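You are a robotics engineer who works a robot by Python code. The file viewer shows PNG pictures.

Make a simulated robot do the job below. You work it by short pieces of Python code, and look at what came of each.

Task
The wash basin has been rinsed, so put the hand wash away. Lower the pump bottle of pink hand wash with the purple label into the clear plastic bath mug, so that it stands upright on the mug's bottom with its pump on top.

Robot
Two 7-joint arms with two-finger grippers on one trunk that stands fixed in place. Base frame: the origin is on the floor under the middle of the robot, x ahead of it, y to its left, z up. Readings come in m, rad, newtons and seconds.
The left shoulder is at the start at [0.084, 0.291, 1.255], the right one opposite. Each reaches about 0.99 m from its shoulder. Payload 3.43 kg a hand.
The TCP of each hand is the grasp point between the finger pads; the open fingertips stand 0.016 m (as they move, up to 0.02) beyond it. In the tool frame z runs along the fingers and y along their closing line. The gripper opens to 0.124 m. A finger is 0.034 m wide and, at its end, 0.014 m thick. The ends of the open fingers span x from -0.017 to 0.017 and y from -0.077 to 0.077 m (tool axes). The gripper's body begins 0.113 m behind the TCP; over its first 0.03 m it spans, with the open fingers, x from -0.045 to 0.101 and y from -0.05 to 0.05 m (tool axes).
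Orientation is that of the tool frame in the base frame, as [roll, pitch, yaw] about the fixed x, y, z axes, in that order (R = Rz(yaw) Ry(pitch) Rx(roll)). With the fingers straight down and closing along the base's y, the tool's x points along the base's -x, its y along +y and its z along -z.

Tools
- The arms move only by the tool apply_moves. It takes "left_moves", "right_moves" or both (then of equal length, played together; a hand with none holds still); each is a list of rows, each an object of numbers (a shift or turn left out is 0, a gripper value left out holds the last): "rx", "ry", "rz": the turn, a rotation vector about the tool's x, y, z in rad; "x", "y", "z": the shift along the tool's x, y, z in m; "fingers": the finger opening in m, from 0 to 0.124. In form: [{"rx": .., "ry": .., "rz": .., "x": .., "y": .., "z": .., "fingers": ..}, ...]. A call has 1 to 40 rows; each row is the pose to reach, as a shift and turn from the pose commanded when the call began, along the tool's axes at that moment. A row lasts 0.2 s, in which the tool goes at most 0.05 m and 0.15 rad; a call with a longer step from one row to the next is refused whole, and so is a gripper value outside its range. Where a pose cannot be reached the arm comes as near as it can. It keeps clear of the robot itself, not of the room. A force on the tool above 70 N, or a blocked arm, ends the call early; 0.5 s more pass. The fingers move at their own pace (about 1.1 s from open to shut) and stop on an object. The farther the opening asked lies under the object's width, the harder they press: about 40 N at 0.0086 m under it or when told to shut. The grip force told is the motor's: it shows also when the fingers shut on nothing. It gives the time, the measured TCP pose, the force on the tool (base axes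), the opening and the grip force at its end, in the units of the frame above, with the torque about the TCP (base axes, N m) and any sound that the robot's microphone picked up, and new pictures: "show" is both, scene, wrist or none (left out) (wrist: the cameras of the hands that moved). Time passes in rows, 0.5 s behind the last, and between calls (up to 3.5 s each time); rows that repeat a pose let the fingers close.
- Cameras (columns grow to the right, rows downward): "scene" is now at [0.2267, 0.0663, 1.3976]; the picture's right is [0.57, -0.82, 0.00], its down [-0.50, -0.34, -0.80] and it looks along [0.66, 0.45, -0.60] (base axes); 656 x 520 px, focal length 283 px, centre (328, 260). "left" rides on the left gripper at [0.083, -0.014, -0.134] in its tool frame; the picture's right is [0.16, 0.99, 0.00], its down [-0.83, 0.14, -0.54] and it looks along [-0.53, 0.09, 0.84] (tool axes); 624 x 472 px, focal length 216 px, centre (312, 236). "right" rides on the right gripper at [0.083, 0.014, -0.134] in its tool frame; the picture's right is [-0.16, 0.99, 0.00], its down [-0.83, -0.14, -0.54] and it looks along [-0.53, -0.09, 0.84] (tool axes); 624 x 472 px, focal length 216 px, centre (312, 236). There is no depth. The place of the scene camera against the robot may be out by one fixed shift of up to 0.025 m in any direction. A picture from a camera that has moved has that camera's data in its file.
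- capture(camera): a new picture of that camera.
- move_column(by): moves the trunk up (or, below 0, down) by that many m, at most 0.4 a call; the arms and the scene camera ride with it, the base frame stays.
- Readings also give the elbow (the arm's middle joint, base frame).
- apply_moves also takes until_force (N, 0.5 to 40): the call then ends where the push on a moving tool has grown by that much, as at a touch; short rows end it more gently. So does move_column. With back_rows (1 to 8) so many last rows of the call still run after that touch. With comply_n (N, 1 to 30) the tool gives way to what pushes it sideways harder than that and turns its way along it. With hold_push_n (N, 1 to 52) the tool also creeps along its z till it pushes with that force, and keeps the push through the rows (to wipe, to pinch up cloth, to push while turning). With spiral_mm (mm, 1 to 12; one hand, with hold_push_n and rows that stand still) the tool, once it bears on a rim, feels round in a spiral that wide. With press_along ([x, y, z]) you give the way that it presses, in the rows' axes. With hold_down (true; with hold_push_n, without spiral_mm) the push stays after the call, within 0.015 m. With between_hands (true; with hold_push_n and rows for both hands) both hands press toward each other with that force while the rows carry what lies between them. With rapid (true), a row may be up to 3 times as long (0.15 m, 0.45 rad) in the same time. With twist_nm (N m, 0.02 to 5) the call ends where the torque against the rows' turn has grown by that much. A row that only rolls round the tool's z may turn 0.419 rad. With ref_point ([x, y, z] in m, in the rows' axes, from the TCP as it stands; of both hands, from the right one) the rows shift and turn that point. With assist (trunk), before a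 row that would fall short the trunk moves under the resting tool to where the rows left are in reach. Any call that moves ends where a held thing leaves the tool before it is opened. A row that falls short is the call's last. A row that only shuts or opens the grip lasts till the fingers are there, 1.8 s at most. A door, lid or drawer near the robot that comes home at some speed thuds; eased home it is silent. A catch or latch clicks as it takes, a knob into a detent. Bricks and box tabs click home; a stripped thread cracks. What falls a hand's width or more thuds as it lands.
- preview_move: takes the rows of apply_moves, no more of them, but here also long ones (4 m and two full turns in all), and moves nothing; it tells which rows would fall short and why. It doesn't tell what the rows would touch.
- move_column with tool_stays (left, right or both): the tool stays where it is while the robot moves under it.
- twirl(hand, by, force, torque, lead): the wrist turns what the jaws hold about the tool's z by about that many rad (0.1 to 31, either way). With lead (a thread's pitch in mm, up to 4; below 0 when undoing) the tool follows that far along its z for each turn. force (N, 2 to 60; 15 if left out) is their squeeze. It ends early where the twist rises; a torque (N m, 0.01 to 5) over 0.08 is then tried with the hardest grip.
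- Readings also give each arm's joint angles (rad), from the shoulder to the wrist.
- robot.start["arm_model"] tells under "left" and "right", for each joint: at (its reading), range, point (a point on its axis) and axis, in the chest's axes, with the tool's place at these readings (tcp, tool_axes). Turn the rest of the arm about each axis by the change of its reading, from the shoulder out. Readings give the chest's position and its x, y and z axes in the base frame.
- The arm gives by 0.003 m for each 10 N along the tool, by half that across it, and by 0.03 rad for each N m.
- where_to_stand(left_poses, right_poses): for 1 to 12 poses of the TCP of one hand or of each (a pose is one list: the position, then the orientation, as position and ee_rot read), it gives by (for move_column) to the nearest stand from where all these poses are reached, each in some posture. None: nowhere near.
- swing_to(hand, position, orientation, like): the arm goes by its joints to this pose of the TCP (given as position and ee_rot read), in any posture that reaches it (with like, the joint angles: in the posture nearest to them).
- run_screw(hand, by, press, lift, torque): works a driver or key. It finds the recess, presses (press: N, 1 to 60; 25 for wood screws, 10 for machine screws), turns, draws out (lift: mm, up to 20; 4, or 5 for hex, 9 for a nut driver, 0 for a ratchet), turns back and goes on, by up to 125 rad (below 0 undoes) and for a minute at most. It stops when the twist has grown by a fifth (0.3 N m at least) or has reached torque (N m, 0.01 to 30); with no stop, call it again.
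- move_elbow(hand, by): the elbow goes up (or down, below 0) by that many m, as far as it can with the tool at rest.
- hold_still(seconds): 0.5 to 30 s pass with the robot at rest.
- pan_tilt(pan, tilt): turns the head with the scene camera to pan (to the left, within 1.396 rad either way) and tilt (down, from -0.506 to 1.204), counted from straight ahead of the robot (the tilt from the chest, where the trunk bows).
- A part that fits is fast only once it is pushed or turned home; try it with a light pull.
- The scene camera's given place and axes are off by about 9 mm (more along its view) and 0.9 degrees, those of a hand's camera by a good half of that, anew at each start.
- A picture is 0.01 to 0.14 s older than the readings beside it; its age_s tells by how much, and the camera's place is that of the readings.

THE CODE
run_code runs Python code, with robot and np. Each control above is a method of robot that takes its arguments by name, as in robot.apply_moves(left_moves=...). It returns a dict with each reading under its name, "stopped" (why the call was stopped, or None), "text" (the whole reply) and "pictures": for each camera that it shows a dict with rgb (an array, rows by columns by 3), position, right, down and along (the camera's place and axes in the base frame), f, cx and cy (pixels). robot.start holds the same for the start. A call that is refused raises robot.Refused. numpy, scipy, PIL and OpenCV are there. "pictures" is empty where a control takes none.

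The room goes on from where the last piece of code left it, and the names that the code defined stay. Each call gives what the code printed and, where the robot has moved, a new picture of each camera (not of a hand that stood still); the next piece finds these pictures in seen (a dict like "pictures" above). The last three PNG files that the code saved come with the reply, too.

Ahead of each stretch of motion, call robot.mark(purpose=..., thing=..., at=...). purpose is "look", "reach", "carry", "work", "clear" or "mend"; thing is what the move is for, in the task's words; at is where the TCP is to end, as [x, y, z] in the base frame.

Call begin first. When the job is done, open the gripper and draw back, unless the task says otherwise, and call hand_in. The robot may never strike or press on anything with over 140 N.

Request:
begin()

```text
The code runs in /workdir/runs/start0.
time: 0.0
left_position: [0.443, 0.3907, 1.2208]
left_ee_rot: [3.142, -0.002, -3.14]
left_force: [0.1, -0.2, 0.1]
left_torque: [0.02, -0.01, -0.01]
left_grip_width: 0.124
left_gripper_force: 0.0
left_joint angles: [0.257, 2.396, 0.668, 2.019, -1.379, 0.808, 2.501]
left_elbow: [0.188, 0.5347, 1.534]
right_position: [0.5109, -0.0387, 1.132]
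right_ee_rot: [3.142, 0.0, -3.141]
right_force: [-0.5, 1.6, 0.7]
right_torque: [-0.01, 0.02, -0.03]
right_grip_width: 0.1243
right_gripper_force: 0.0
right_joint angles: [2.944, 0.054, -2.114, 1.745, -0.935, 0.75, -3.011]
right_elbow: [0.35, -0.2853, 1.5332]
trunk travel left (down, up): [-0.412, 0.179]
chest position: [0.0663, 0.0, 1.2655]
chest axes: [[0.8646, 0.0003, -0.5025], [-0.0004, 1.0, 0.0], [0.5025, 0.0002, 0.8646]]
head pan, tilt: [0.6, 0.644]
at 0 s; pictures: scene, right, left
```

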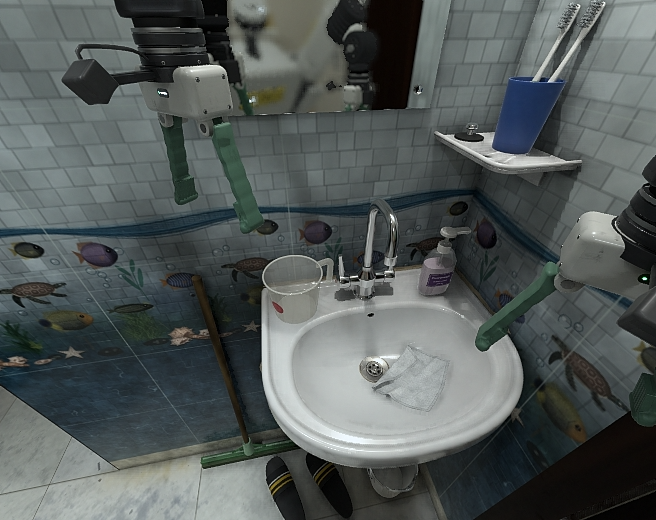

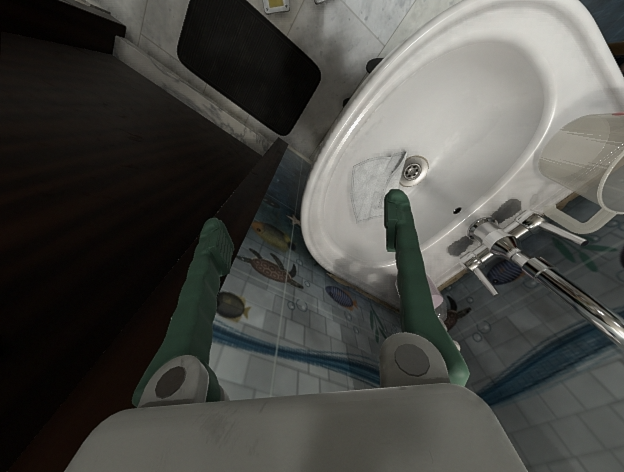

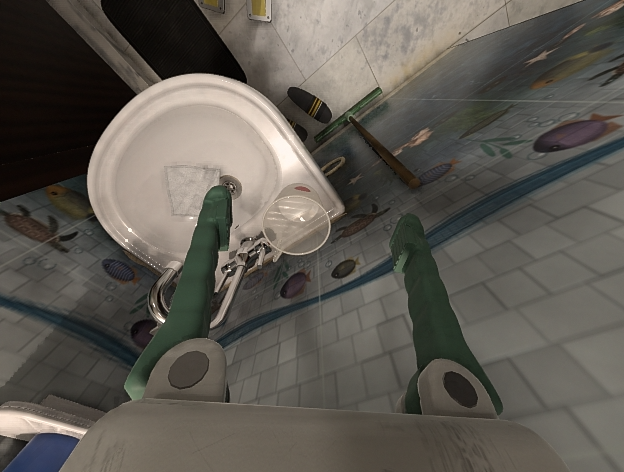

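```python
from PIL import Image
import cv2
print(robot.start.keys())
P=robot.start['pictures']
for k,p in P.items():
    print(k,{a:(b if a!='rgb' else b.shape) for a,b in p.items()})
print(robot.start['arm_model'])
def crop(p,box,s,name):
    im=Image.fromarray(np.asarray(p['rgb']).astype(np.uint8)).crop(box)
    im=im.resize((im.width*s,im.height*s),Image.BICUBIC); im.save(name)
crop(P['scene'],(240,180,500,360),4,'a.png')
crop(P['right'],(400,80,624,360),4,'b.png')
crop(P['left'],(130,150,370,360),4,'c.png')
```

```text
dict_keys(['stopped', 'text', 'time', 'left_position', 'left_ee_rot', 'left_force', 'left_torque', 'left_grip_width', 'left_gripper_force', 'left_joint angles', 'left_elbow', 'right_position', 'right_ee_rot', 'right_force', 'right_torque', 'right_grip_width', 'right_gripper_force', 'right_joint angles', 'right_elbow', 'trunk travel left (down, up)', 'chest position', 'chest axes', 'head pan, tilt', 'pictures', 'arm_model'])
scene {'position': array([0.2267, 0.0663, 1.3976]), 'right': array([ 0.5652, -0.825 ,  0.    ]), 'down': array([-0.4952, -0.3393, -0.7998]), 'along': array([ 0.6598,  0.4521, -0.6002]), 'f': 282.9, 'cx': 328.0, 'cy': 260.0, 'age_s': 0.034, 'rgb': (520, 656, 3)}
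right {'position': array([ 0.4275, -0.0265,  1.2661]), 'right': array([1.643e-01, 9.864e-01, 7.000e-04]), 'down': array([ 0.8297, -0.1386,  0.5408]), 'along': array([ 0.5335, -0.0883, -0.8411]), 'f': 216.3, 'cx': 312.0, 'cy': 236.0, 'age_s': 0.015, 'rgb': (472, 624, 3)}
left {'position': array([0.3608, 0.3784, 1.3555]), 'right': array([-0.1656,  0.9862,  0.0026]), 'down': array([0.8307, 0.138 , 0.5394]), 'along': array([ 0.5315,  0.0915, -0.8421]), 'f': 216.3, 'cx': 312.0, 'cy': 236.0, 'age_s': 0.046, 'rgb': (472, 624, 3)}
{'left': {'at': [0.25674, 2.39669, 0.66776, 2.01987, -1.37898, 0.80774, 2.50106], 'range': [[-1.15192, 2.96706], [-0.40143, 2.56563], [-2.56563, 2.56563], [0.03491, 2.51327], [-1.46608, 1.46608], [-2.00713, 2.00713], [-3.00197, 3.00197]], 'point': [[0.02, 0.216, 0.0], [0.02, 0.291, 0.0], [-0.0015, 0.3692, 0.0821], [-0.0308, 0.5372, 0.293], [0.1569, 0.3568, 0.3871], [0.2249, 0.3916, 0.3625], [0.2526, 0.3916, 0.315]], 'axis': [[0.0, -1.0, 0.0], [0.9672, 0.0, 0.2539], [0.1866, -0.678, -0.711], [0.734, 0.5772, -0.3577], [-0.1154, -0.4131, -0.9033], [-0.517, 0.8015, -0.3005], [-0.5029, -0.0003, 0.8644]], 'slides': [False, False, False, False, False, False, False], 'tcp': [0.3481, 0.3916, 0.1508], 'tool_axes': [[-0.8644, -0.0005, -0.5029], [-0.0006, 1.0, 0.0], [0.5029, 0.0003, -0.8644]]}, 'right': {'at': [2.94385, 0.05341, -2.11307, 1.74568, -0.93619, 0.75102, -3.00999], 'range': [[-1.15192, 2.96706], [-0.40143, 2.56563], [-2.56563, 2.56563], [0.03491, 2.51327], [-1.46608, 1.46608], [-2.00713, 2.00713], [-3.00197, 3.00197]], 'point': [[0.02, -0.2161, 0.0], [0.02, -0.291, 0.0], [0.0426, -0.2971, 0.113], [0.112, -0.2841, 0.3749], [0.2512, -0.0469, 0.3434], [0.3276, -0.0397, 0.32], [0.3553, -0.0397, 0.2725]], 'axis': [[0.0, -1.0, 0.0], [0.9805, 0.0, -0.1965], [0.1962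, -0.0534, 0.9791], [-0.8344, 0.5154, 0.1953], [0.2828, 0.0963, 0.9543], [-0.1137, 0.9913, -0.0663], [0.5032, -0.0001, -0.8642]], 'slides': [False, False, False, False, False, False, False], 'tcp': [0.4509, -0.0397, 0.1083], 'tool_axes': [[-0.8642, -0.0004, -0.5032], [-0.0003, 1.0, -0.0002], [0.5032, -0.0001, -0.8642]]}}
at 0 s; pictures: a.png, b.png, c.png
```

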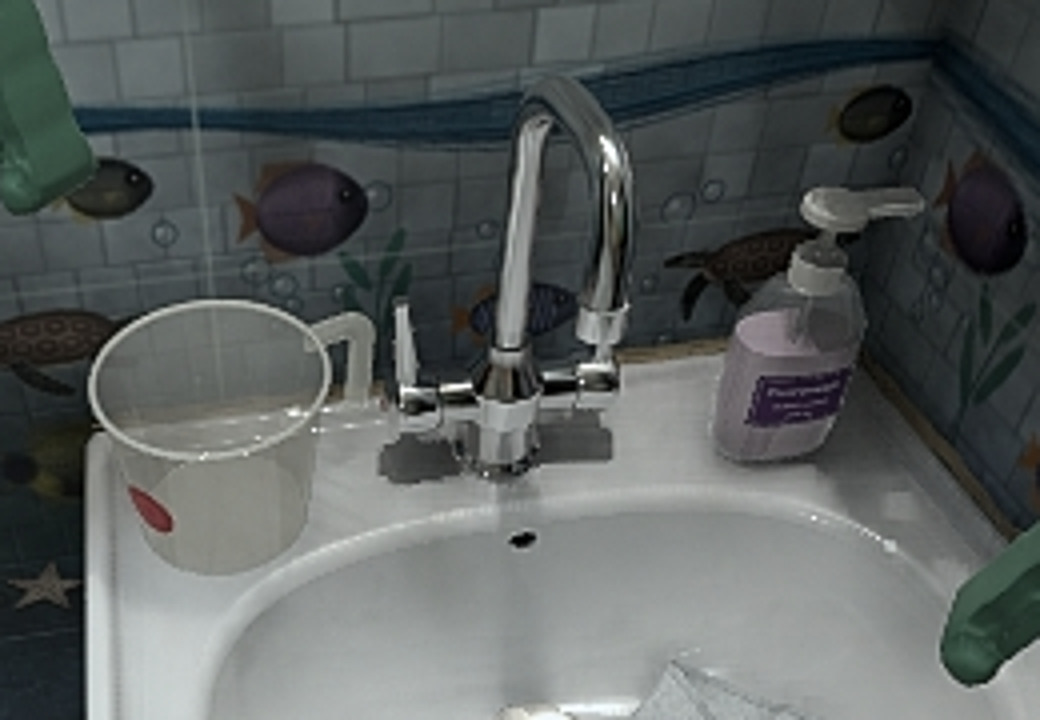

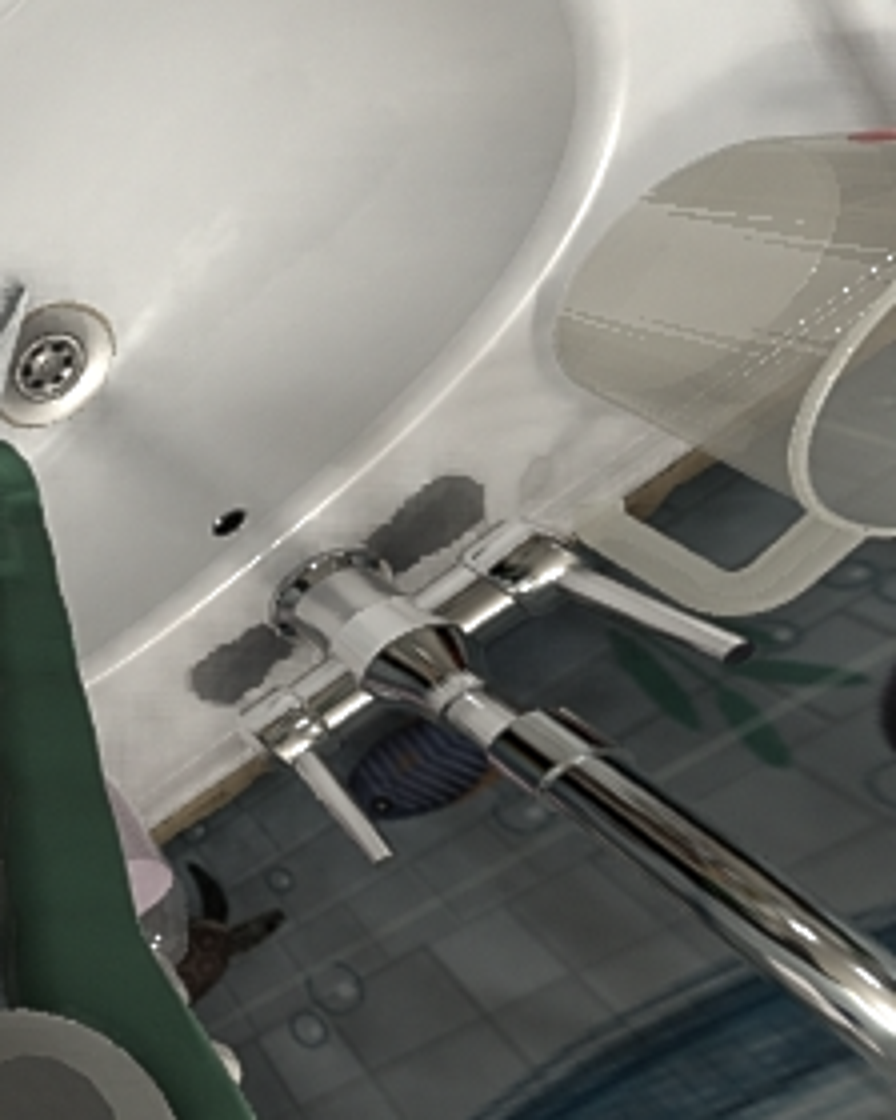

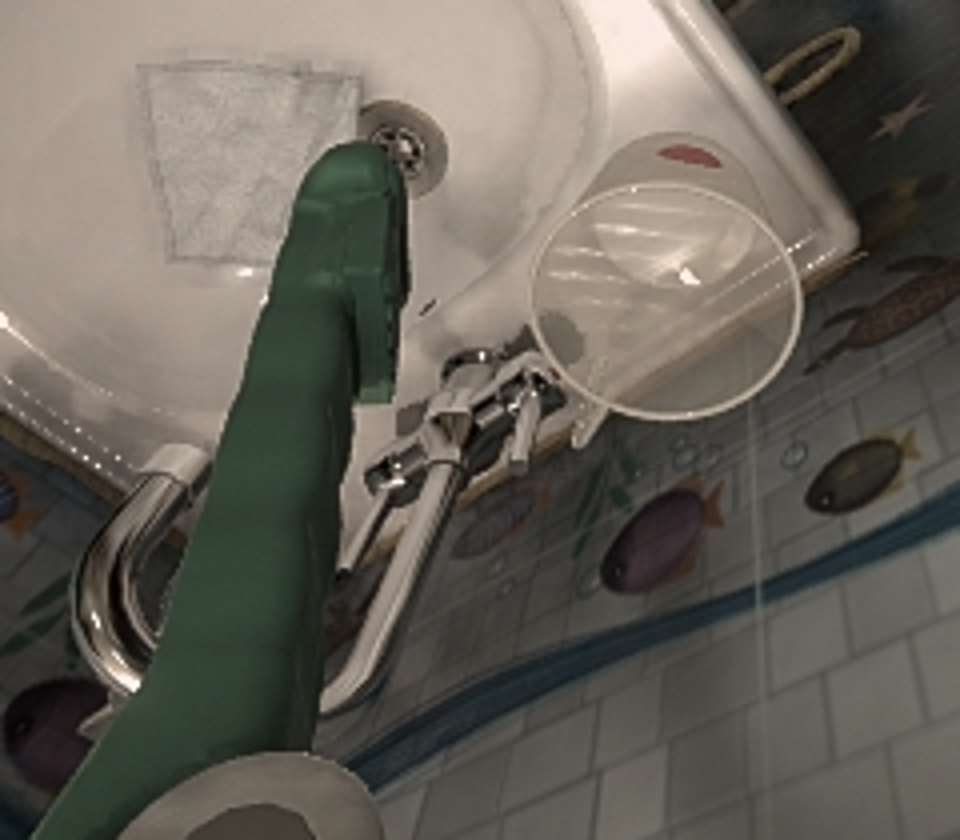

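```python
np.set_printoptions(precision=4,suppress=True)
def ray(p,uv):
    d=p['along']+p['right']*(uv[0]-p['cx'])/p['f']+p['down']*(uv[1]-p['cy'])/p['f']
    return np.array(p['position']),d/np.linalg.norm(d)
def proj(p,X):
    d=np.asarray(X)-p['position']; z=d@p['along']
    return np.stack([p['cx']+p['f']*(d@p['right'])/z,p['cy']+p['f']*(d@p['down'])/z],-1)
def tri(obs):
    A=np.zeros((3,3));b=np.zeros(3)
    for p,uv in obs:
        o,d=ray(p,uv);M=np.eye(3)-np.outer(d,d);A+=M;b+=M@o
    X=np.linalg.solve(A,b)
    return X,[np.round(proj(p,X)-uv,1) for p,uv in obs]
def onz(p,uv,z):
    o,d=ray(p,uv);return o+d*(z-o[2])/d[2]
S,R_,L=P['scene'],P['right'],P['left']
a=lambda u,v:(S,np.array([240+u/4,180+v/4]))
b=lambda u,v:(R_,np.array([400+u/4,80+v/4]))
c=lambda u,v:(L,np.array([130+u/4,150+v/4]))
F={'drain':[(S,np.array([374.5,370])),b(50,367),c(398,150)],
'overflow':[a(523,540),b(229,522),c(428,307)],
'leverL':[a(401,299),b(740,652),c(519,466)],
'leverR':[b(382,857),c(343,575)],
'sticker':[a(150,510),c(690,156)],
'spout':[a(604,328),b(535,738),c(177,460)],
'fish purple eye':[a(345,199),c(617,562)],
'fish dark eye':[a(135,180),c(826,497)],
'mugrim c':[a(210,379),c(666,301)],
}
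for k,o in F.items(): print(k,*tri(o))
crop(S,(400,205,490,310),10,'a.png')
crop(S,(400,0,656,260),4,'b.png')
crop(S,(250,240,350,335),10,'c.png')
```

```text
drain [0.6118 0.1865 0.7649] [array([2.2, 2.9]), array([3.1, 0.5]), array([0.5, 0.3])]
overflow [0.6686 0.2379 0.8749] [array([2.1, 3.4]), array([4.2, 1.5]), array([0.7, 0.3])]
leverL [0.6604 0.3256 1.0235] [array([1.8, 3.7]), array([7.5, 2.6]), array([1.1, 0.6])]
leverR [0.7537 0.2301 1.0182] [array([0.8, 2.4]), array([ 0.5, -1.8])]
sticker [0.5068 0.3858 0.965 ] [array([-0.1,  0. ]), array([-0.,  0.])]
spout [0.6258 0.1974 1.083 ] [array([2. , 3.2]), array([6.5, 2.6]), array([1.3, 0.5])]
fish purple eye [0.6714 0.3777 1.0714] [array([-0.7,  1.1]), array([-0.5,  1.5])]
fish dark eye [0.5921 0.4573 1.0964] [array([-0.6,  0.6]), array([-0.4,  1. ])]
mugrim c [0.5568 0.3834 1.0191] [array([-0.6,  0.5]), array([-0.4,  0.7])]
at 0 s; pictures: a.png, b.png, c.png
```

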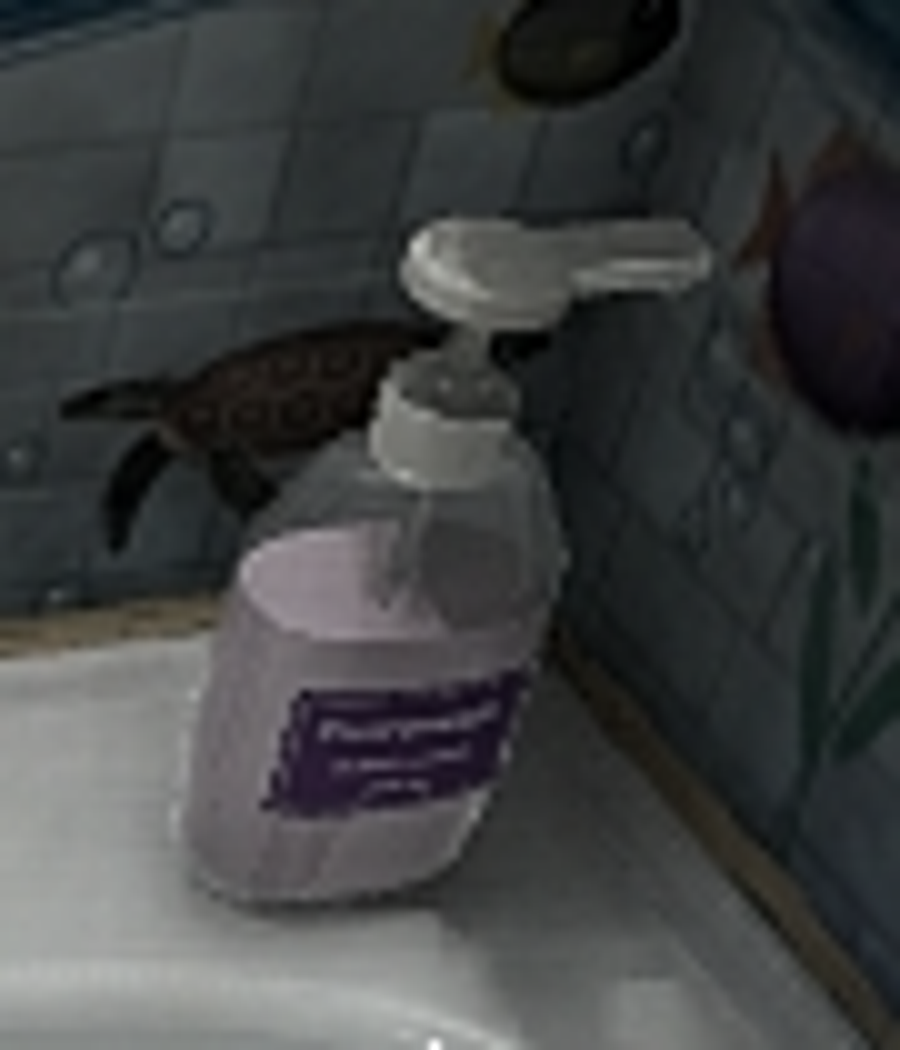

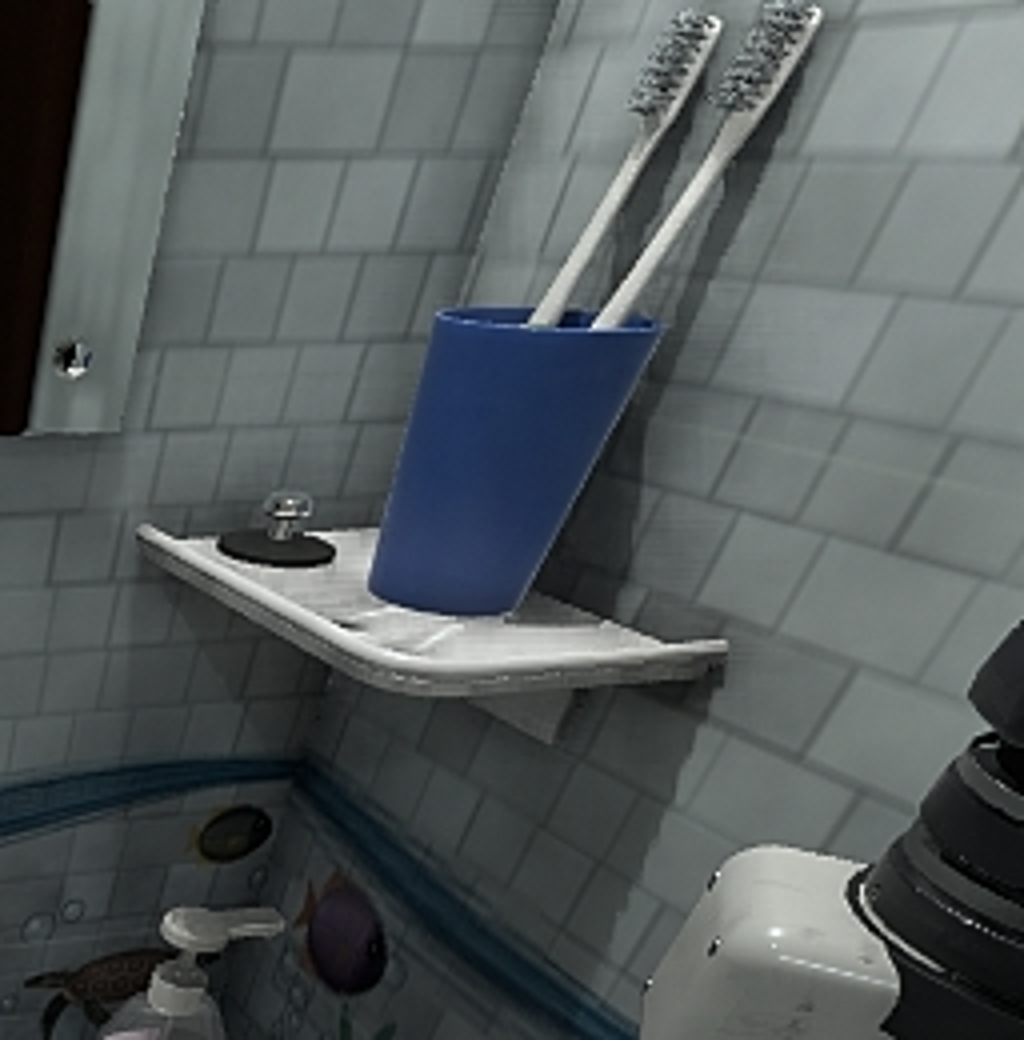

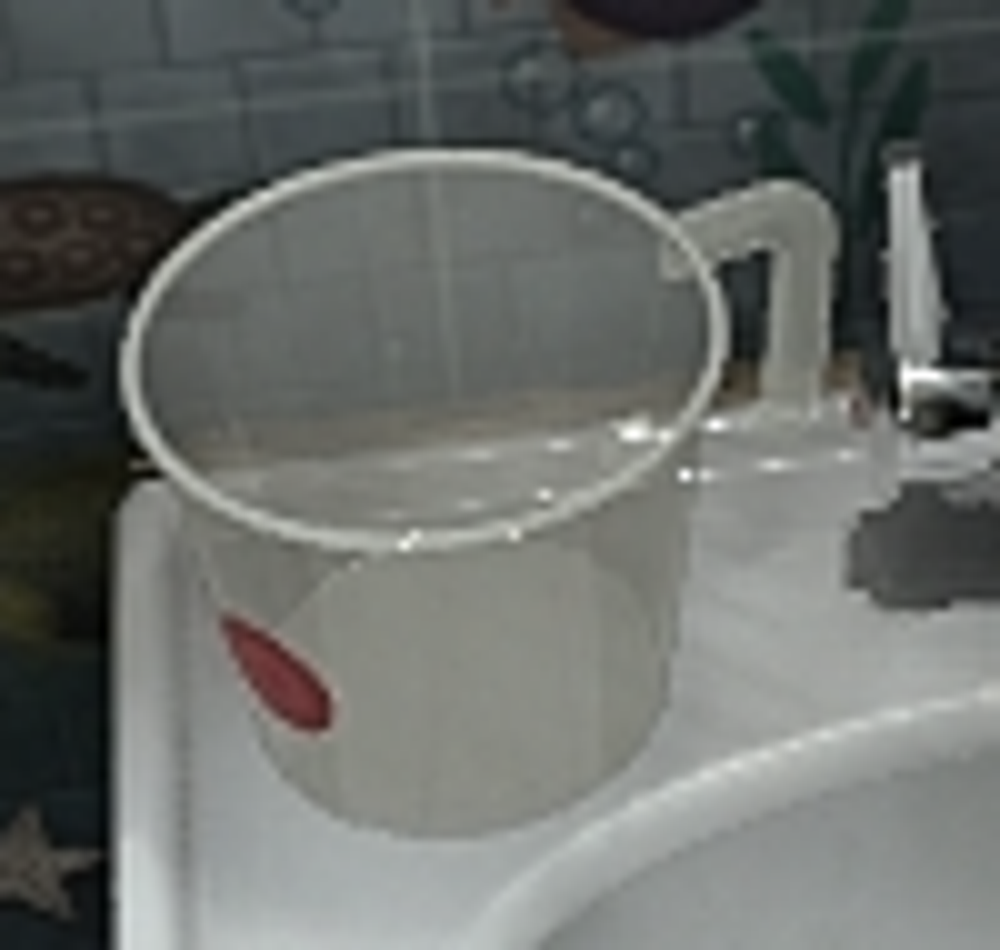

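```python
crop(R_,(280,120,520,360),4,'a.png')
crop(S,(350,240,590,480),4,'b.png')
crop(L,(0,60,260,340),4,'c.png')
```

```text
at 0 s; pictures: a.png, b.png, c.png
```

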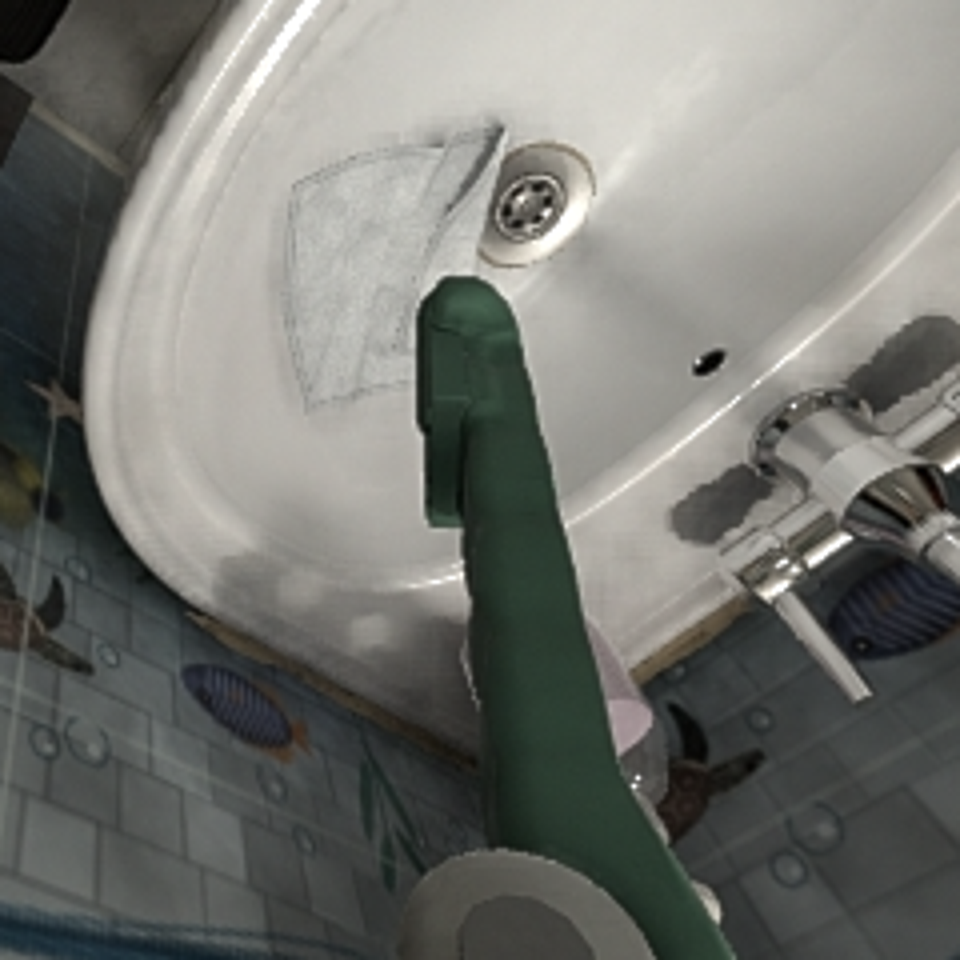

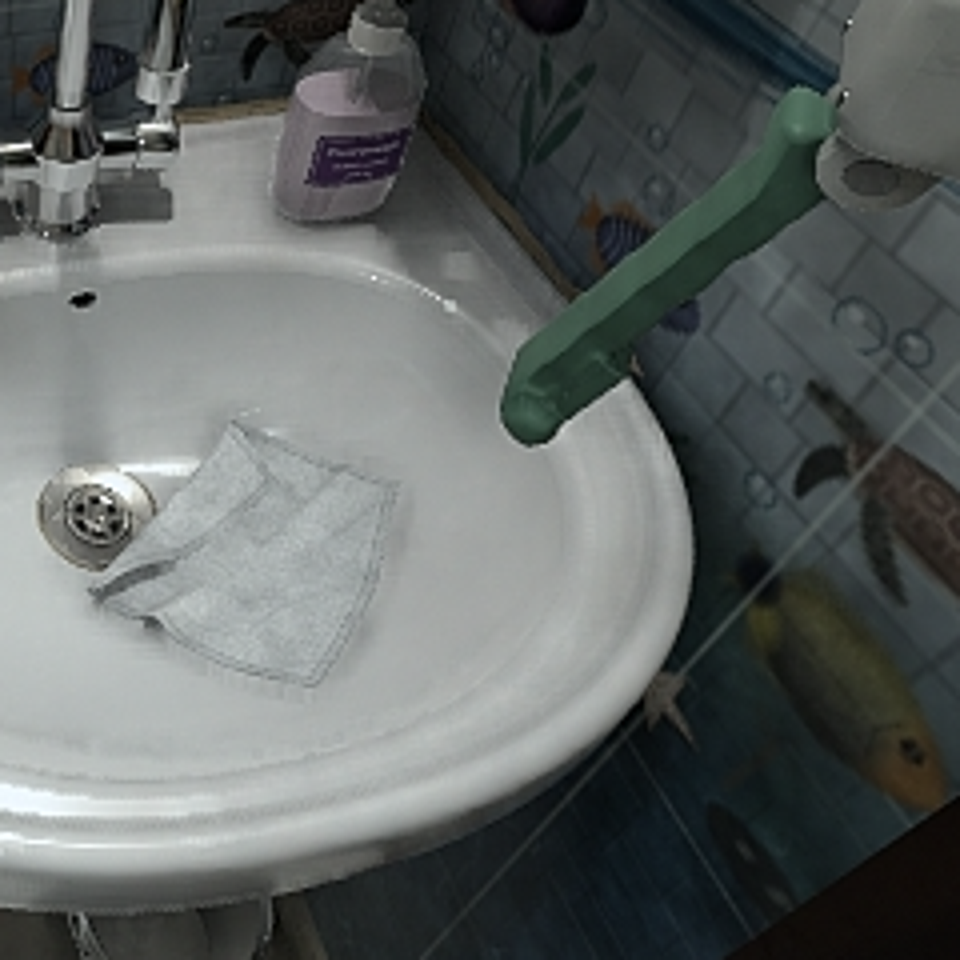

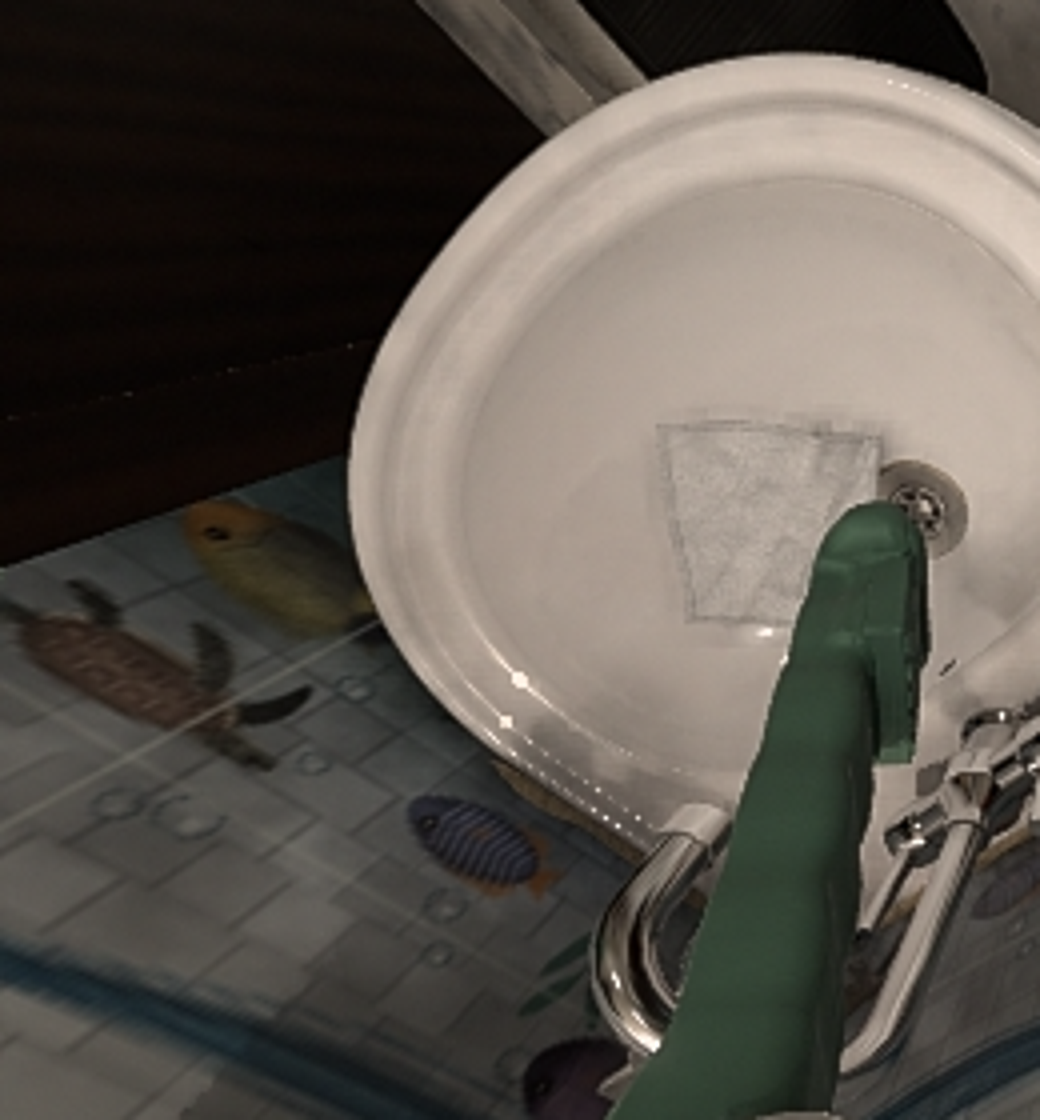

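```python
crop(S,(130,90,300,260),6,'a.png')
crop(L,(0,290,200,472),5,'b.png')
crop(R_,(504,90,624,250),6,'c.png')
```

```text
at 0 s; pictures: a.png, b.png, c.png
```

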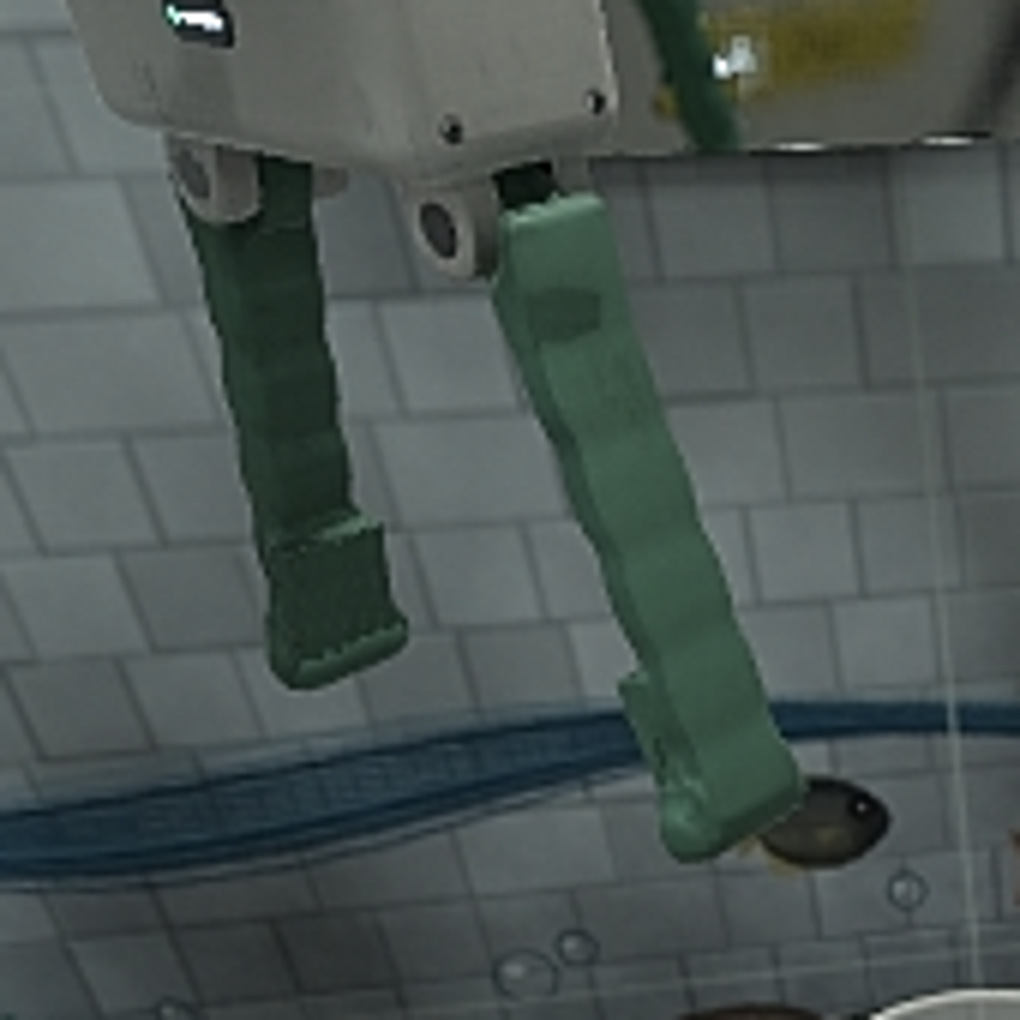

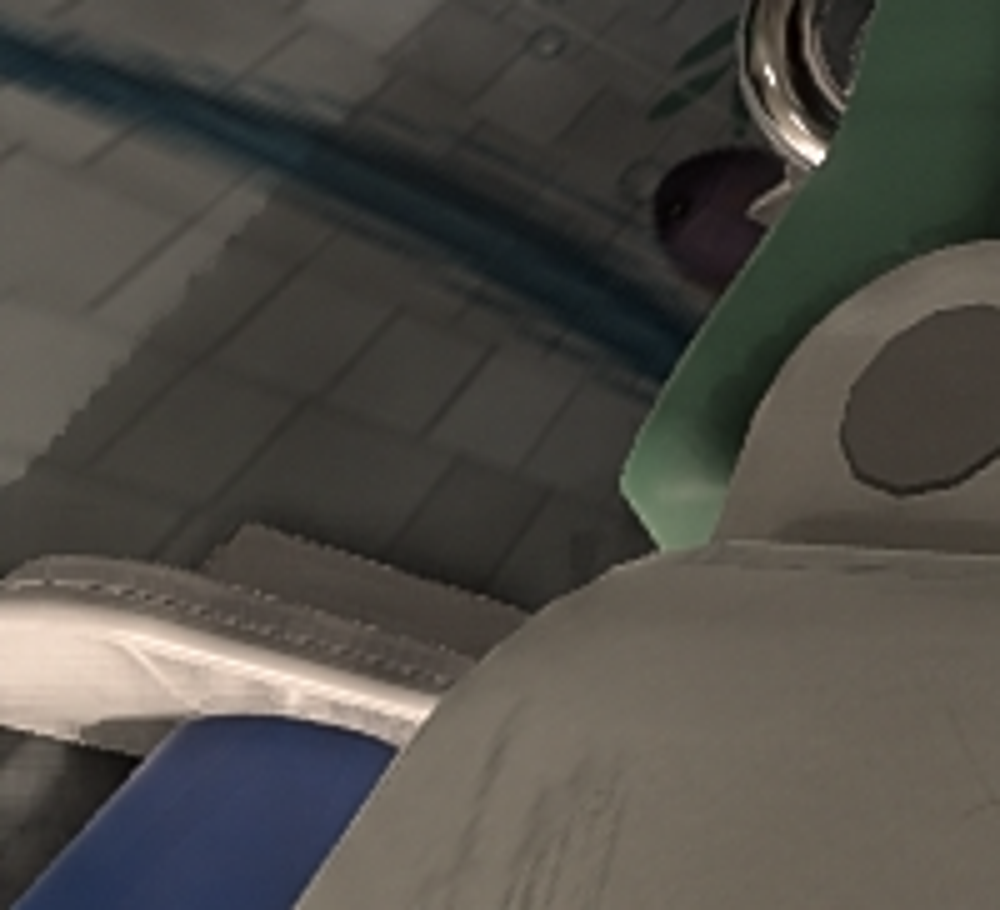

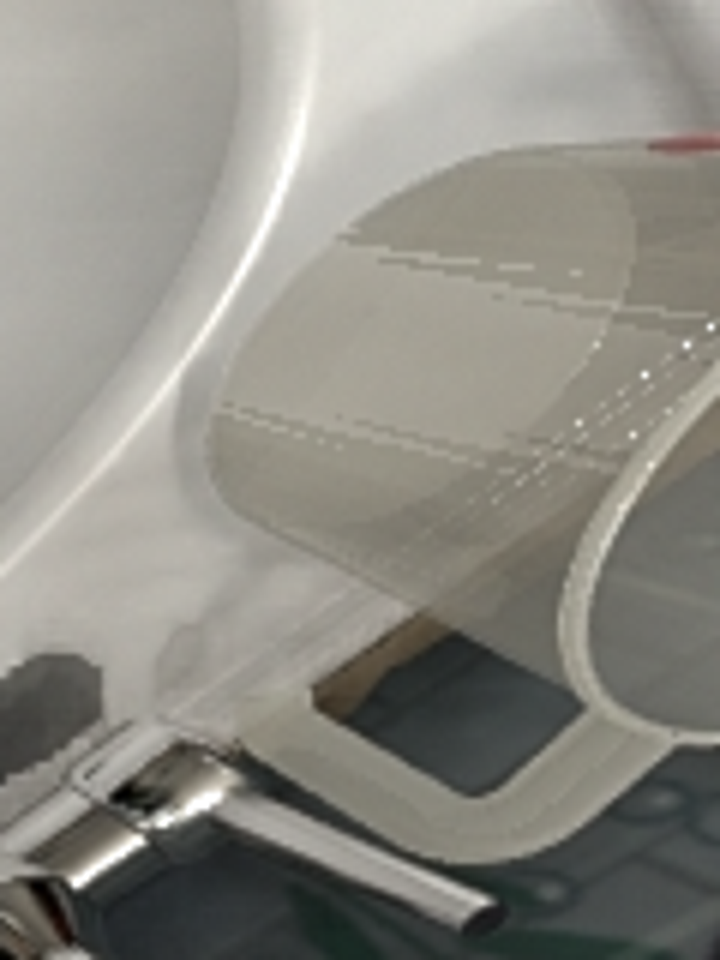

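```python
from scipy.optimize import least_squares
from scipy.spatial.transform import Rotation as Rot
def mk(cam,x0,y0,s): return lambda u,v:(cam,np.array([x0+u/s,y0+v/s]))
R1=mk('R',280,120,4);S1=mk('S',350,240,4);L1=mk('L',0,60,4);S2=mk('S',130,90,6);L2=mk('L',0,290,5);R2=mk('R',504,90,6)
S3=mk('S',400,205,10);S4=mk('S',400,0,4);S5=mk('S',250,240,10);S0=mk('S',240,180,4);R0=mk('R',400,80,4);L0=mk('L',130,150,4)
OB={'drain':[R1(529,207),S1(99,514),L1(917,511)],
'overflow':[R1(708,362),S1(83,300),L1(948,667)],
'cA':[R1(503,124),S1(90,593),L1(881,436)],
'cB':[R1(292,186),S1(316,686),L1(657,426)],
'cC':[R1(307,412),S1(399,484),L1(688,622)],
'rw1':[R1(108,657),S1(777,386),L1(313,762)],
'rw2':[R1(77,570),S1(759,489),L1(354,688)],
'rw3':[R1(46,742),S1(913,348),L1(115,803)],
'rw4':[R1(87,742),S1(860,325),L1(185,815)],
'rw5':[R1(275,785),S1(657,188),L1(445,905)],
'rw6':[R1(304,840),S1(656,136),L1(438,955)],
'rw7':[S1(912,750),L1(215,533)],
'leverL':[S5(903,152),R2(485,918),L0(519,466)],
'leverR':[R0(382,857),L0(343,575)],
'bw1':[S0(345,199),L0(617,562)],
'bw2':[S2(862,808),L0(826,497)],
'bw3':[R1(765,755),S3(62,410)],
'bw4':[R1(670,703),S3(113,553)],
'bw5':[R1(789,868),S3(184,226)],
'bw6':[R1(817,828),S3(97,268)],
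'bw7':[S2(906,889),L0(794,455)],
'sticker':[S5(278,675),L0(690,156)],
'bracket':[S4(553,743),L2(250,523)],
'nozzle':[S3(708,260),L2(750,212)],
}
CAM0={'S':S,'R':R_,'L':L}
def adj(p,x):
    q=dict(p);Rm=Rot.from_rotvec(x[3:6]).as_matrix()
    q['position']=p['position']+x[:3]
    for k in('right','down','along'):q[k]=Rm@p[k]
    return q
lp=np.array(robot.start['left_position']);rp=np.array(robot.start['right_position'])
known=[(lp+[-0.010,-0.0695,-0.009],S2(688,835)),(lp+[-0.010,0.0695,-0.009],S2(297,665)),(rp+[-0.010,0.0695,-0.009],S1(530,415))]
for X,(cm,uv) in known: print(proj(S,X)-uv)
names=list(OB)
X0=np.array([tri([(CAM0[c_],uv) for c_,uv in OB[n]])[0] for n in names])
def res(x):
    C={k:adj(CAM0[k],x[6*i:6*i+6]) for i,k in enumerate('SRL')}
    r=list(x[:3]/0.014)+list(x[3:6]/0.01)+list(x[6:9]/0.003)+list(x[9:12]/0.006)+list(x[12:15]/0.003)+list(x[15:18]/0.006)
    th,d1,d2=x[18:21]
    X=x[21:].reshape(-1,3)
    for n,Xi in zip(names,X):
        for c_,uv in OB[n]: r+=list((proj(C[c_],Xi)-uv)/0.5)
        if n.startswith('bw'): r.append((Xi[0]*np.cos(th)+Xi[1]*np.sin(th)-d1)/0.001)
        if n.startswith('rw'): r.append((-Xi[0]*np.sin(th)+Xi[1]*np.cos(th)-d2)/0.001)
    for Xk,(cm,uv) in known: r+=list((proj(C[cm],Xk)-uv)/2)
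    return np.array(r)
sol=least_squares(res,np.r_[np.zeros(18),0.785,0.742,-0.52,X0.ravel()],loss='soft_l1')
x=sol.x;print(x[:18].reshape(3,6),x[18:21],sol.cost)
C={k:adj(CAM0[k],x[6*i:6*i+6]) for i,k in enumerate('SRL')}
th=x[18];U=np.array([np.cos(th),np.sin(th),0]);V=np.array([-np.sin(th),np.cos(th),0]);B=np.array([U,V,[0,0,1]])
for n,Xi in zip(names,x[21:].reshape(-1,3)): print(n,Xi,B@Xi,[np.round(proj(C[c_],Xi)-uv,1) for c_,uv in OB[n]])
for X,(cm,uv) in known: print(proj(C['S'],X)-uv)
```

```text
[10.2904 -0.3857]
[10.0346  1.2151]
[ 3.6178 -1.4701]
[[ 0.012  -0.0029  0.0017 -0.0097  0.0162  0.0016]
 [ 0.0028  0.0027  0.0024  0.0085 -0.0044 -0.0014]
 [ 0.0057 -0.0012 -0.001   0.0035 -0.0004 -0.0035]] [ 0.7867  0.7533 -0.5716] 15.099370844829942
drain [0.6151 0.1858 0.7687] [ 0.5659 -0.3043  0.7687] [array([-0.1,  0. ]), array([-0.2,  0. ]), array([-0.1,  0.1])]
overflow [0.6709 0.2365 0.877 ] [ 0.6412 -0.3079  0.877 ] [array([0. , 0.1]), array([0., 0.]), array([ 0. , -0.1])]
cA [0.5644 0.166  0.7742] [ 0.5161 -0.2823  0.7742] [array([0.1, 0.1]), array([-0.2,  0.3]), array([-0.1,  0.3])]
cB [0.5669 0.0446 0.8116] [ 0.4319 -0.3699  0.8116] [array([-0., -0.]), array([-0.,  0.]), array([-0. ,  0.1])]
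cC [0.6998 0.0433 0.8188] [ 0.5248 -0.4648  0.8188] [array([-0.2, -0. ]), array([-0.1, -0.2]), array([-0. , -0.1])]
rw1 [ 0.728  -0.08    0.9701] [ 0.4575 -0.5719  0.9701] [array([ 0.3, -0.2]), array([ 0.1, -0. ]), array([-0.1,  0. ])]
rw2 [ 0.7135 -0.0943  0.9193] [ 0.4371 -0.5717  0.9193] [array([ 0.2, -0.3]), array([ 0.3, -0.2]), array([ 0. , -0.1])]
rw3 [ 0.7056 -0.1016  1.0357] [ 0.4264 -0.5713  1.0357] [array([-0.2,  0.1]), array([ 0.1, -0.2]), array([ 0.2, -0.2])]
rw4 [ 0.7199 -0.0877  1.0259] [ 0.4463 -0.5716  1.0259] [array([-0.1, -0.1]), array([-0., -0.]), array([0. , 0.1])]
rw5 [ 0.7964 -0.0106  1.0017] [ 0.5549 -0.5713  1.0017] [array([-0.1,  0.2]), array([-0.1,  0.7]), array([0.1, 0.6])]
rw6 [ 0.807  -0.0006  1.0253] [ 0.5695 -0.5718  1.0253] [array([0.3, 0.2]), array([0.1, 0.2]), array([-0. , -0.1])]
rw7 [ 0.6409 -0.1671  0.8867] [ 0.3343 -0.5718  0.8867] [array([ 0. , -0.1]), array([-0. , -0.2])]
leverL [0.6616 0.3226 1.0261] [ 0.6956 -0.2406  1.0261] [array([-0.2, -0. ]), array([-0.1, -0. ]), array([-0.1,  0.1])]
leverR [0.7518 0.2312 1.0249] [ 0.6946 -0.369   1.0249] [array([0. , 0.5]), array([ 0.1, -1.2])]
bw1 [0.6879 0.3774 1.0577] [ 0.753  -0.2205  1.0577] [array([0. , 0.4]), array([0.2, 0.4])]
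bw2 [0.6064 0.4595 1.0842] [ 0.7535 -0.1048  1.0842] [array([-0.3,  0.1]), array([-0.2,  0.1])]
bw3 [0.8334 0.2327 0.9884] [ 0.7533 -0.4257  0.9884] [array([-0. , -0.3]), array([ 0.1, -0.5])]
bw4 [0.8501 0.2161 0.9379] [ 0.7534 -0.4492  0.9379] [array([ 0. , -0.2]), array([ 0.2, -0.2])]
bw5 [0.8491 0.2171 1.038 ] [ 0.7533 -0.4478  1.038 ] [array([0. , 0.1]), array([-0. ,  0.1])]
bw6 [0.8345 0.2316 1.0288] [ 0.7533 -0.4272  1.0288] [array([ 0., -0.]), array([0., 0.])]
bw7 [0.6151 0.4505 1.0482] [ 0.7533 -0.1174  1.0482] [array([-0.,  0.]), array([-0.,  0.])]
sticker [0.5181 0.3857 0.9489] [ 0.639  -0.0944  0.9489] [array([ 0., -0.]), array([ 0., -0.])]
bracket [0.8332 0.0268 1.1968] [ 0.6074 -0.571   1.1968] [array([-0. ,  0.2]), array([-0. ,  0.2])]
nozzle [0.842  0.1043 1.0729] [ 0.6685 -0.5225  1.0729] [array([ 0.1, -0.2]), array([ 0. , -0.2])]
[ 2.3369 -1.2645]
[ 2.1782 -0.8146]
[-1.8439 -0.2862]
at 0 s; pictures: none, as the robot has not moved
```

```python
def W(q): return B.T@np.asarray(q,float)
def circ(cx,cy,z,r,n=360):
    t=np.linspace(0,2*np.pi,n);return np.c_[cx+r*np.cos(t),cy+r*np.sin(t),np.full(n,z)]
def dcurve(pp,uv):
    a_=pp[:-1];d=pp[1:]-a_;t=np.clip(((uv-a_)*d).sum(1)/(d*d).sum(1),0,1)
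    return np.linalg.norm(a_+d*t[:,None]-uv,axis=1).min()
rim=[S5(130,370),S5(450,157),S5(722,330),S5(380,541),S5(200,498),S5(600,484),S5(230,222),S5(640,204),
 L0(533,300),L0(660,186),L0(800,305),L0(675,417),L0(570,380),L0(760,222),R2(574,630),R2(630,480),R2(690,738),R2(700,388)]
s=least_squares(lambda p:[dcurve(proj(C[c_],circ(*p)),uv) for c_,uv in rim],[0.56,0.383,1.01,0.06]);print('rim',s.x,np.round(s.fun,1),B@s.x[:3]);RIM=s.x
bot=[S5(450,838),S5(320,802),S5(600,786),S5(660,710),R2(212,440),R2(260,320),R2(380,210),R2(480,160),R2(632,230),R2(600,345),R2(520,440),S5(300,610),S5(600,565),L0(680,286),L0(620,262),L0(740,262)]
s=least_squares(lambda p:[dcurve(proj(C[c_],circ(*p)),uv) for c_,uv in bot],[0.56,0.383,0.9,0.05]);print('bot',s.x,np.round(s.fun,1),B@s.x[:3]);BOT=s.x
def onpl(o,ax,val):
    p,d=ray(C[o[0]],o[1]);p=B@p;d=B@d;return p+d*(val-p[ax])/d[ax]
print('shelf back-left',onpl(S4(143,530),0,0.7533),'front-right',onpl(S4(727,648),1,-0.5716),onpl(S4(720,680),1,-0.5716))
zs=onpl(S4(727,648),1,-0.5716)[2]
for uv in[(143,530),(250,590),(360,650),(400,665),(450,667)]:print(onpl(S4(*uv),2,zs))
print('mirror',onpl(S4(120,432),0,0.75),onpl(S2(600,157),0,0.75))
zd=BOT[2]
for uv in[(178,850),(215,895),(300,907),(400,888),(455,858)]:print('bottle base',onpl(S3(*uv),2,zd))
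for u in(0.66,0.67,0.68,0.69,0.70):
    print(u,'head top',onpl(S3(490,255),0,u),'collar top',onpl(S3(452,385),0,u),'liquid',onpl(S3(395,580),0,u))
```

```text
rim [0.5718 0.384  1.0076 0.062 ] [0.  0.  0.4 0.1 0.9 0.5 0.4 0.1 0.2 0.4 0.  0.2 0.3 0.3 0.6 0.  0.2 0.7] [ 0.6757 -0.1336  1.0076]
bot [0.571  0.3834 0.9033 0.0475] [0.5 0.1 0.3 0.4 0.2 0.1 0.4 0.1 0.4 0.7 1.3 0.8 0.2 0.7 1.1 0.1] [ 0.6747 -0.1335  0.9033]
shelf back-left [ 0.7533 -0.4386  1.2556] front-right [ 0.558  -0.5716  1.2552] [ 0.5542 -0.5716  1.2445]
[ 0.7549 -0.4395  1.2552]
[ 0.6562 -0.4373  1.2552]
[ 0.5814 -0.4366  1.2552]
[ 0.5646 -0.4409  1.2552]
[ 0.5595 -0.4571  1.2552]
mirror [ 0.75   -0.4145  1.2997] [ 0.75   -0.0592  1.2991]
bottle base [ 0.6766 -0.4391  0.9033]
bottle base [ 0.66   -0.4412  0.9033]
bottle base [ 0.6523 -0.4599  0.9033]
bottle base [ 0.6539 -0.4872  0.9033]
bottle base [ 0.6611 -0.5059  0.9033]
0.66 head top [ 0.66   -0.4629  1.0858] collar top [ 0.66   -0.4633  1.0529] liquid [ 0.66   -0.4641  0.9992]
0.67 head top [ 0.67   -0.4704  1.0787] collar top [ 0.67   -0.4709  1.0452] liquid [ 0.67   -0.4717  0.9903]
0.68 head top [ 0.68   -0.478   1.0717] collar top [ 0.68   -0.4785  1.0374] liquid [ 0.68   -0.4793  0.9813]
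0.69 head top [ 0.69   -0.4856  1.0647] collar top [ 0.69   -0.4861  1.0297] liquid [ 0.69   -0.4869  0.9723]
0.7 head top [ 0.7    -0.4932  1.0577] collar top [ 0.7    -0.4937  1.0219] liquid [ 0.7    -0.4945  0.9634]
at 0 s; pictures: none, as the robot has not moved
```

```python
Rr=mk('R',0,0,1);Ss=mk('S',0,0,1);Ll=mk('L',0,0,1)
for uv in[(113,56),(190,108),(262,155),(279,137),(288,144),(126,25),(116,36),(60,0)]:print('floor',uv,onpl(Rr(*uv),2,0))
print('frame on wall',onpl(Ss(535,478),1,-0.5716),onpl(Ss(620,420),1,-0.5716),onpl(Ll(0,202),1,-0.5716))
for uv in[(550,75),(604,340),(615,170),(520,160)]:print('tap',onpl(S0(*uv),1,-0.305))
def toolR(psi,theta):
    # psi: yaw of approach from U (positive to the left), theta: pitch below the horizontal; camera below
    h=np.cos(psi)*U+np.sin(psi)*V;z=np.cos(theta)*h+np.array([0,0,-np.sin(theta)])
    y=np.cross([0,0,1],h);x_=np.cross(y,z);return np.c_[x_,y,z]
def eul(Rm):return Rot.from_matrix(Rm).as_euler('xyz')
def pose(st,h):return np.array(st[h+'_position']),Rot.from_euler('xyz',st[h+'_ee_rot']).as_matrix()
def row(p0,R0_,p,Rm,f=None):
    d=R0_.T@(p-p0);r=Rot.from_matrix(R0_.T@Rm).as_rotvec()
    o=dict(x=d[0],y=d[1],z=d[2],rx=r[0],ry=r[1],rz=r[2]);o={k:float(v) for k,v in o.items()}
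    if f is not None:o['fingers']=float(f)
    return o
p0,Rm0=pose(robot.start,'right')
d2r=np.pi/180
for t_ in (15,20,30):
  for ps in (-15,):
    Rg=toolR(ps*d2r,t_*d2r);g=W([0.678,-0.476,1.04]);hh=np.r_[Rg[:2,2],0];hh/=np.linalg.norm(hh)
    Rp=toolR(10*d2r,t_*d2r)
    rows=[row(p0,Rm0,g-0.10*hh,Rg),row(p0,Rm0,g,Rg),row(p0,Rm0,W([0.49,-0.40,1.1]),Rg),row(p0,Rm0,W([0.49,-0.2,1.17]),Rp),row(p0,Rm0,W([0.675,-0.134,1.17]),Rp),row(p0,Rm0,W([0.675,-0.134,1.04]),Rp)]
    r=robot.preview_move(right_moves=rows);print(t_,ps,r)
```

```text
floor (113, 56) [-0.5221 -0.7104  0.    ]
floor (190, 108) [-0.1736 -0.7106  0.    ]
floor (262, 155) [ 0.2293 -0.7032  0.    ]
floor (279, 137) [ 0.2596 -0.568   0.    ]
floor (288, 144) [ 0.3177 -0.5699  0.    ]
floor (126, 25) [-0.4952 -0.5658 -0.    ]
floor (116, 36) [-0.5233 -0.6287  0.    ]
floor (60, 0) [-0.727  -0.6401  0.    ]
frame on wall [ 0.3144 -0.5716  0.6935] [ 0.3132 -0.5716  0.965 ] [ 0.3165 -0.5716  0.9693]
tap [ 0.6776 -0.305   1.1632]
tap [ 0.5761 -0.305   1.0839]
tap [ 0.5927 -0.305   1.1608]
tap [ 0.7061 -0.305   1.1015]
15 -15 {'stopped': None, 'text': "right hand would fall short: row 1, 2, 3, 4, 5, 6 (row 1: the arm would meet the robot's body; short by 0.137 m and 0.698 rad; another posture of the arm reaches the last pose; with assist the robot looks for a place from which the rows are in reach)", 'right hand would fall short': "row 1, 2, 3, 4, 5, 6 (row 1: the arm would meet the robot's body; short by 0.137 m and 0.698 rad; another posture of the arm reaches the last pose; with assist the robot looks for a place from which the rows are in reach)", 'pictures': {}}
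20 -15 {'stopped': None, 'text': "right hand would fall short: row 1, 2, 3, 4, 5, 6 (row 1: the arm would meet the robot's body; short by 0.149 m and 0.733 rad; another posture of the arm reaches the last pose; with assist the robot looks for a place from which the rows are in reach)", 'right hand would fall short': "row 1, 2, 3, 4, 5, 6 (row 1: the arm would meet the robot's body; short by 0.149 m and 0.733 rad; another posture of the arm reaches the last pose; with assist the robot looks for a place from which the rows are in reach)", 'pictures': {}}
30 -15 {'stopped': None, 'text': "right hand would fall short: row 1, 2, 3, 4, 5, 6 (row 1: the arm would meet the robot's body; short by 0.17 m and 0.733 rad; no clear posture reaches the last pose from here; it does with the tool turned by [0.07, 0.105, 0.227] rad about the base axes; with assist the robot looks for a place from which the rows are in reach)", 'right hand would fall short': "row 1, 2, 3, 4, 5, 6 (row 1: the arm would meet the robot's body; short by 0.17 m and 0.733 rad; no clear posture reaches the last pose from here; it does with the tool turned by [0.07, 0.105, 0.227] rad about the base axes; with assist the robot looks for a place from which the rows are in reach)", 'pictures': {}}
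at 0 s; pictures: scene
```

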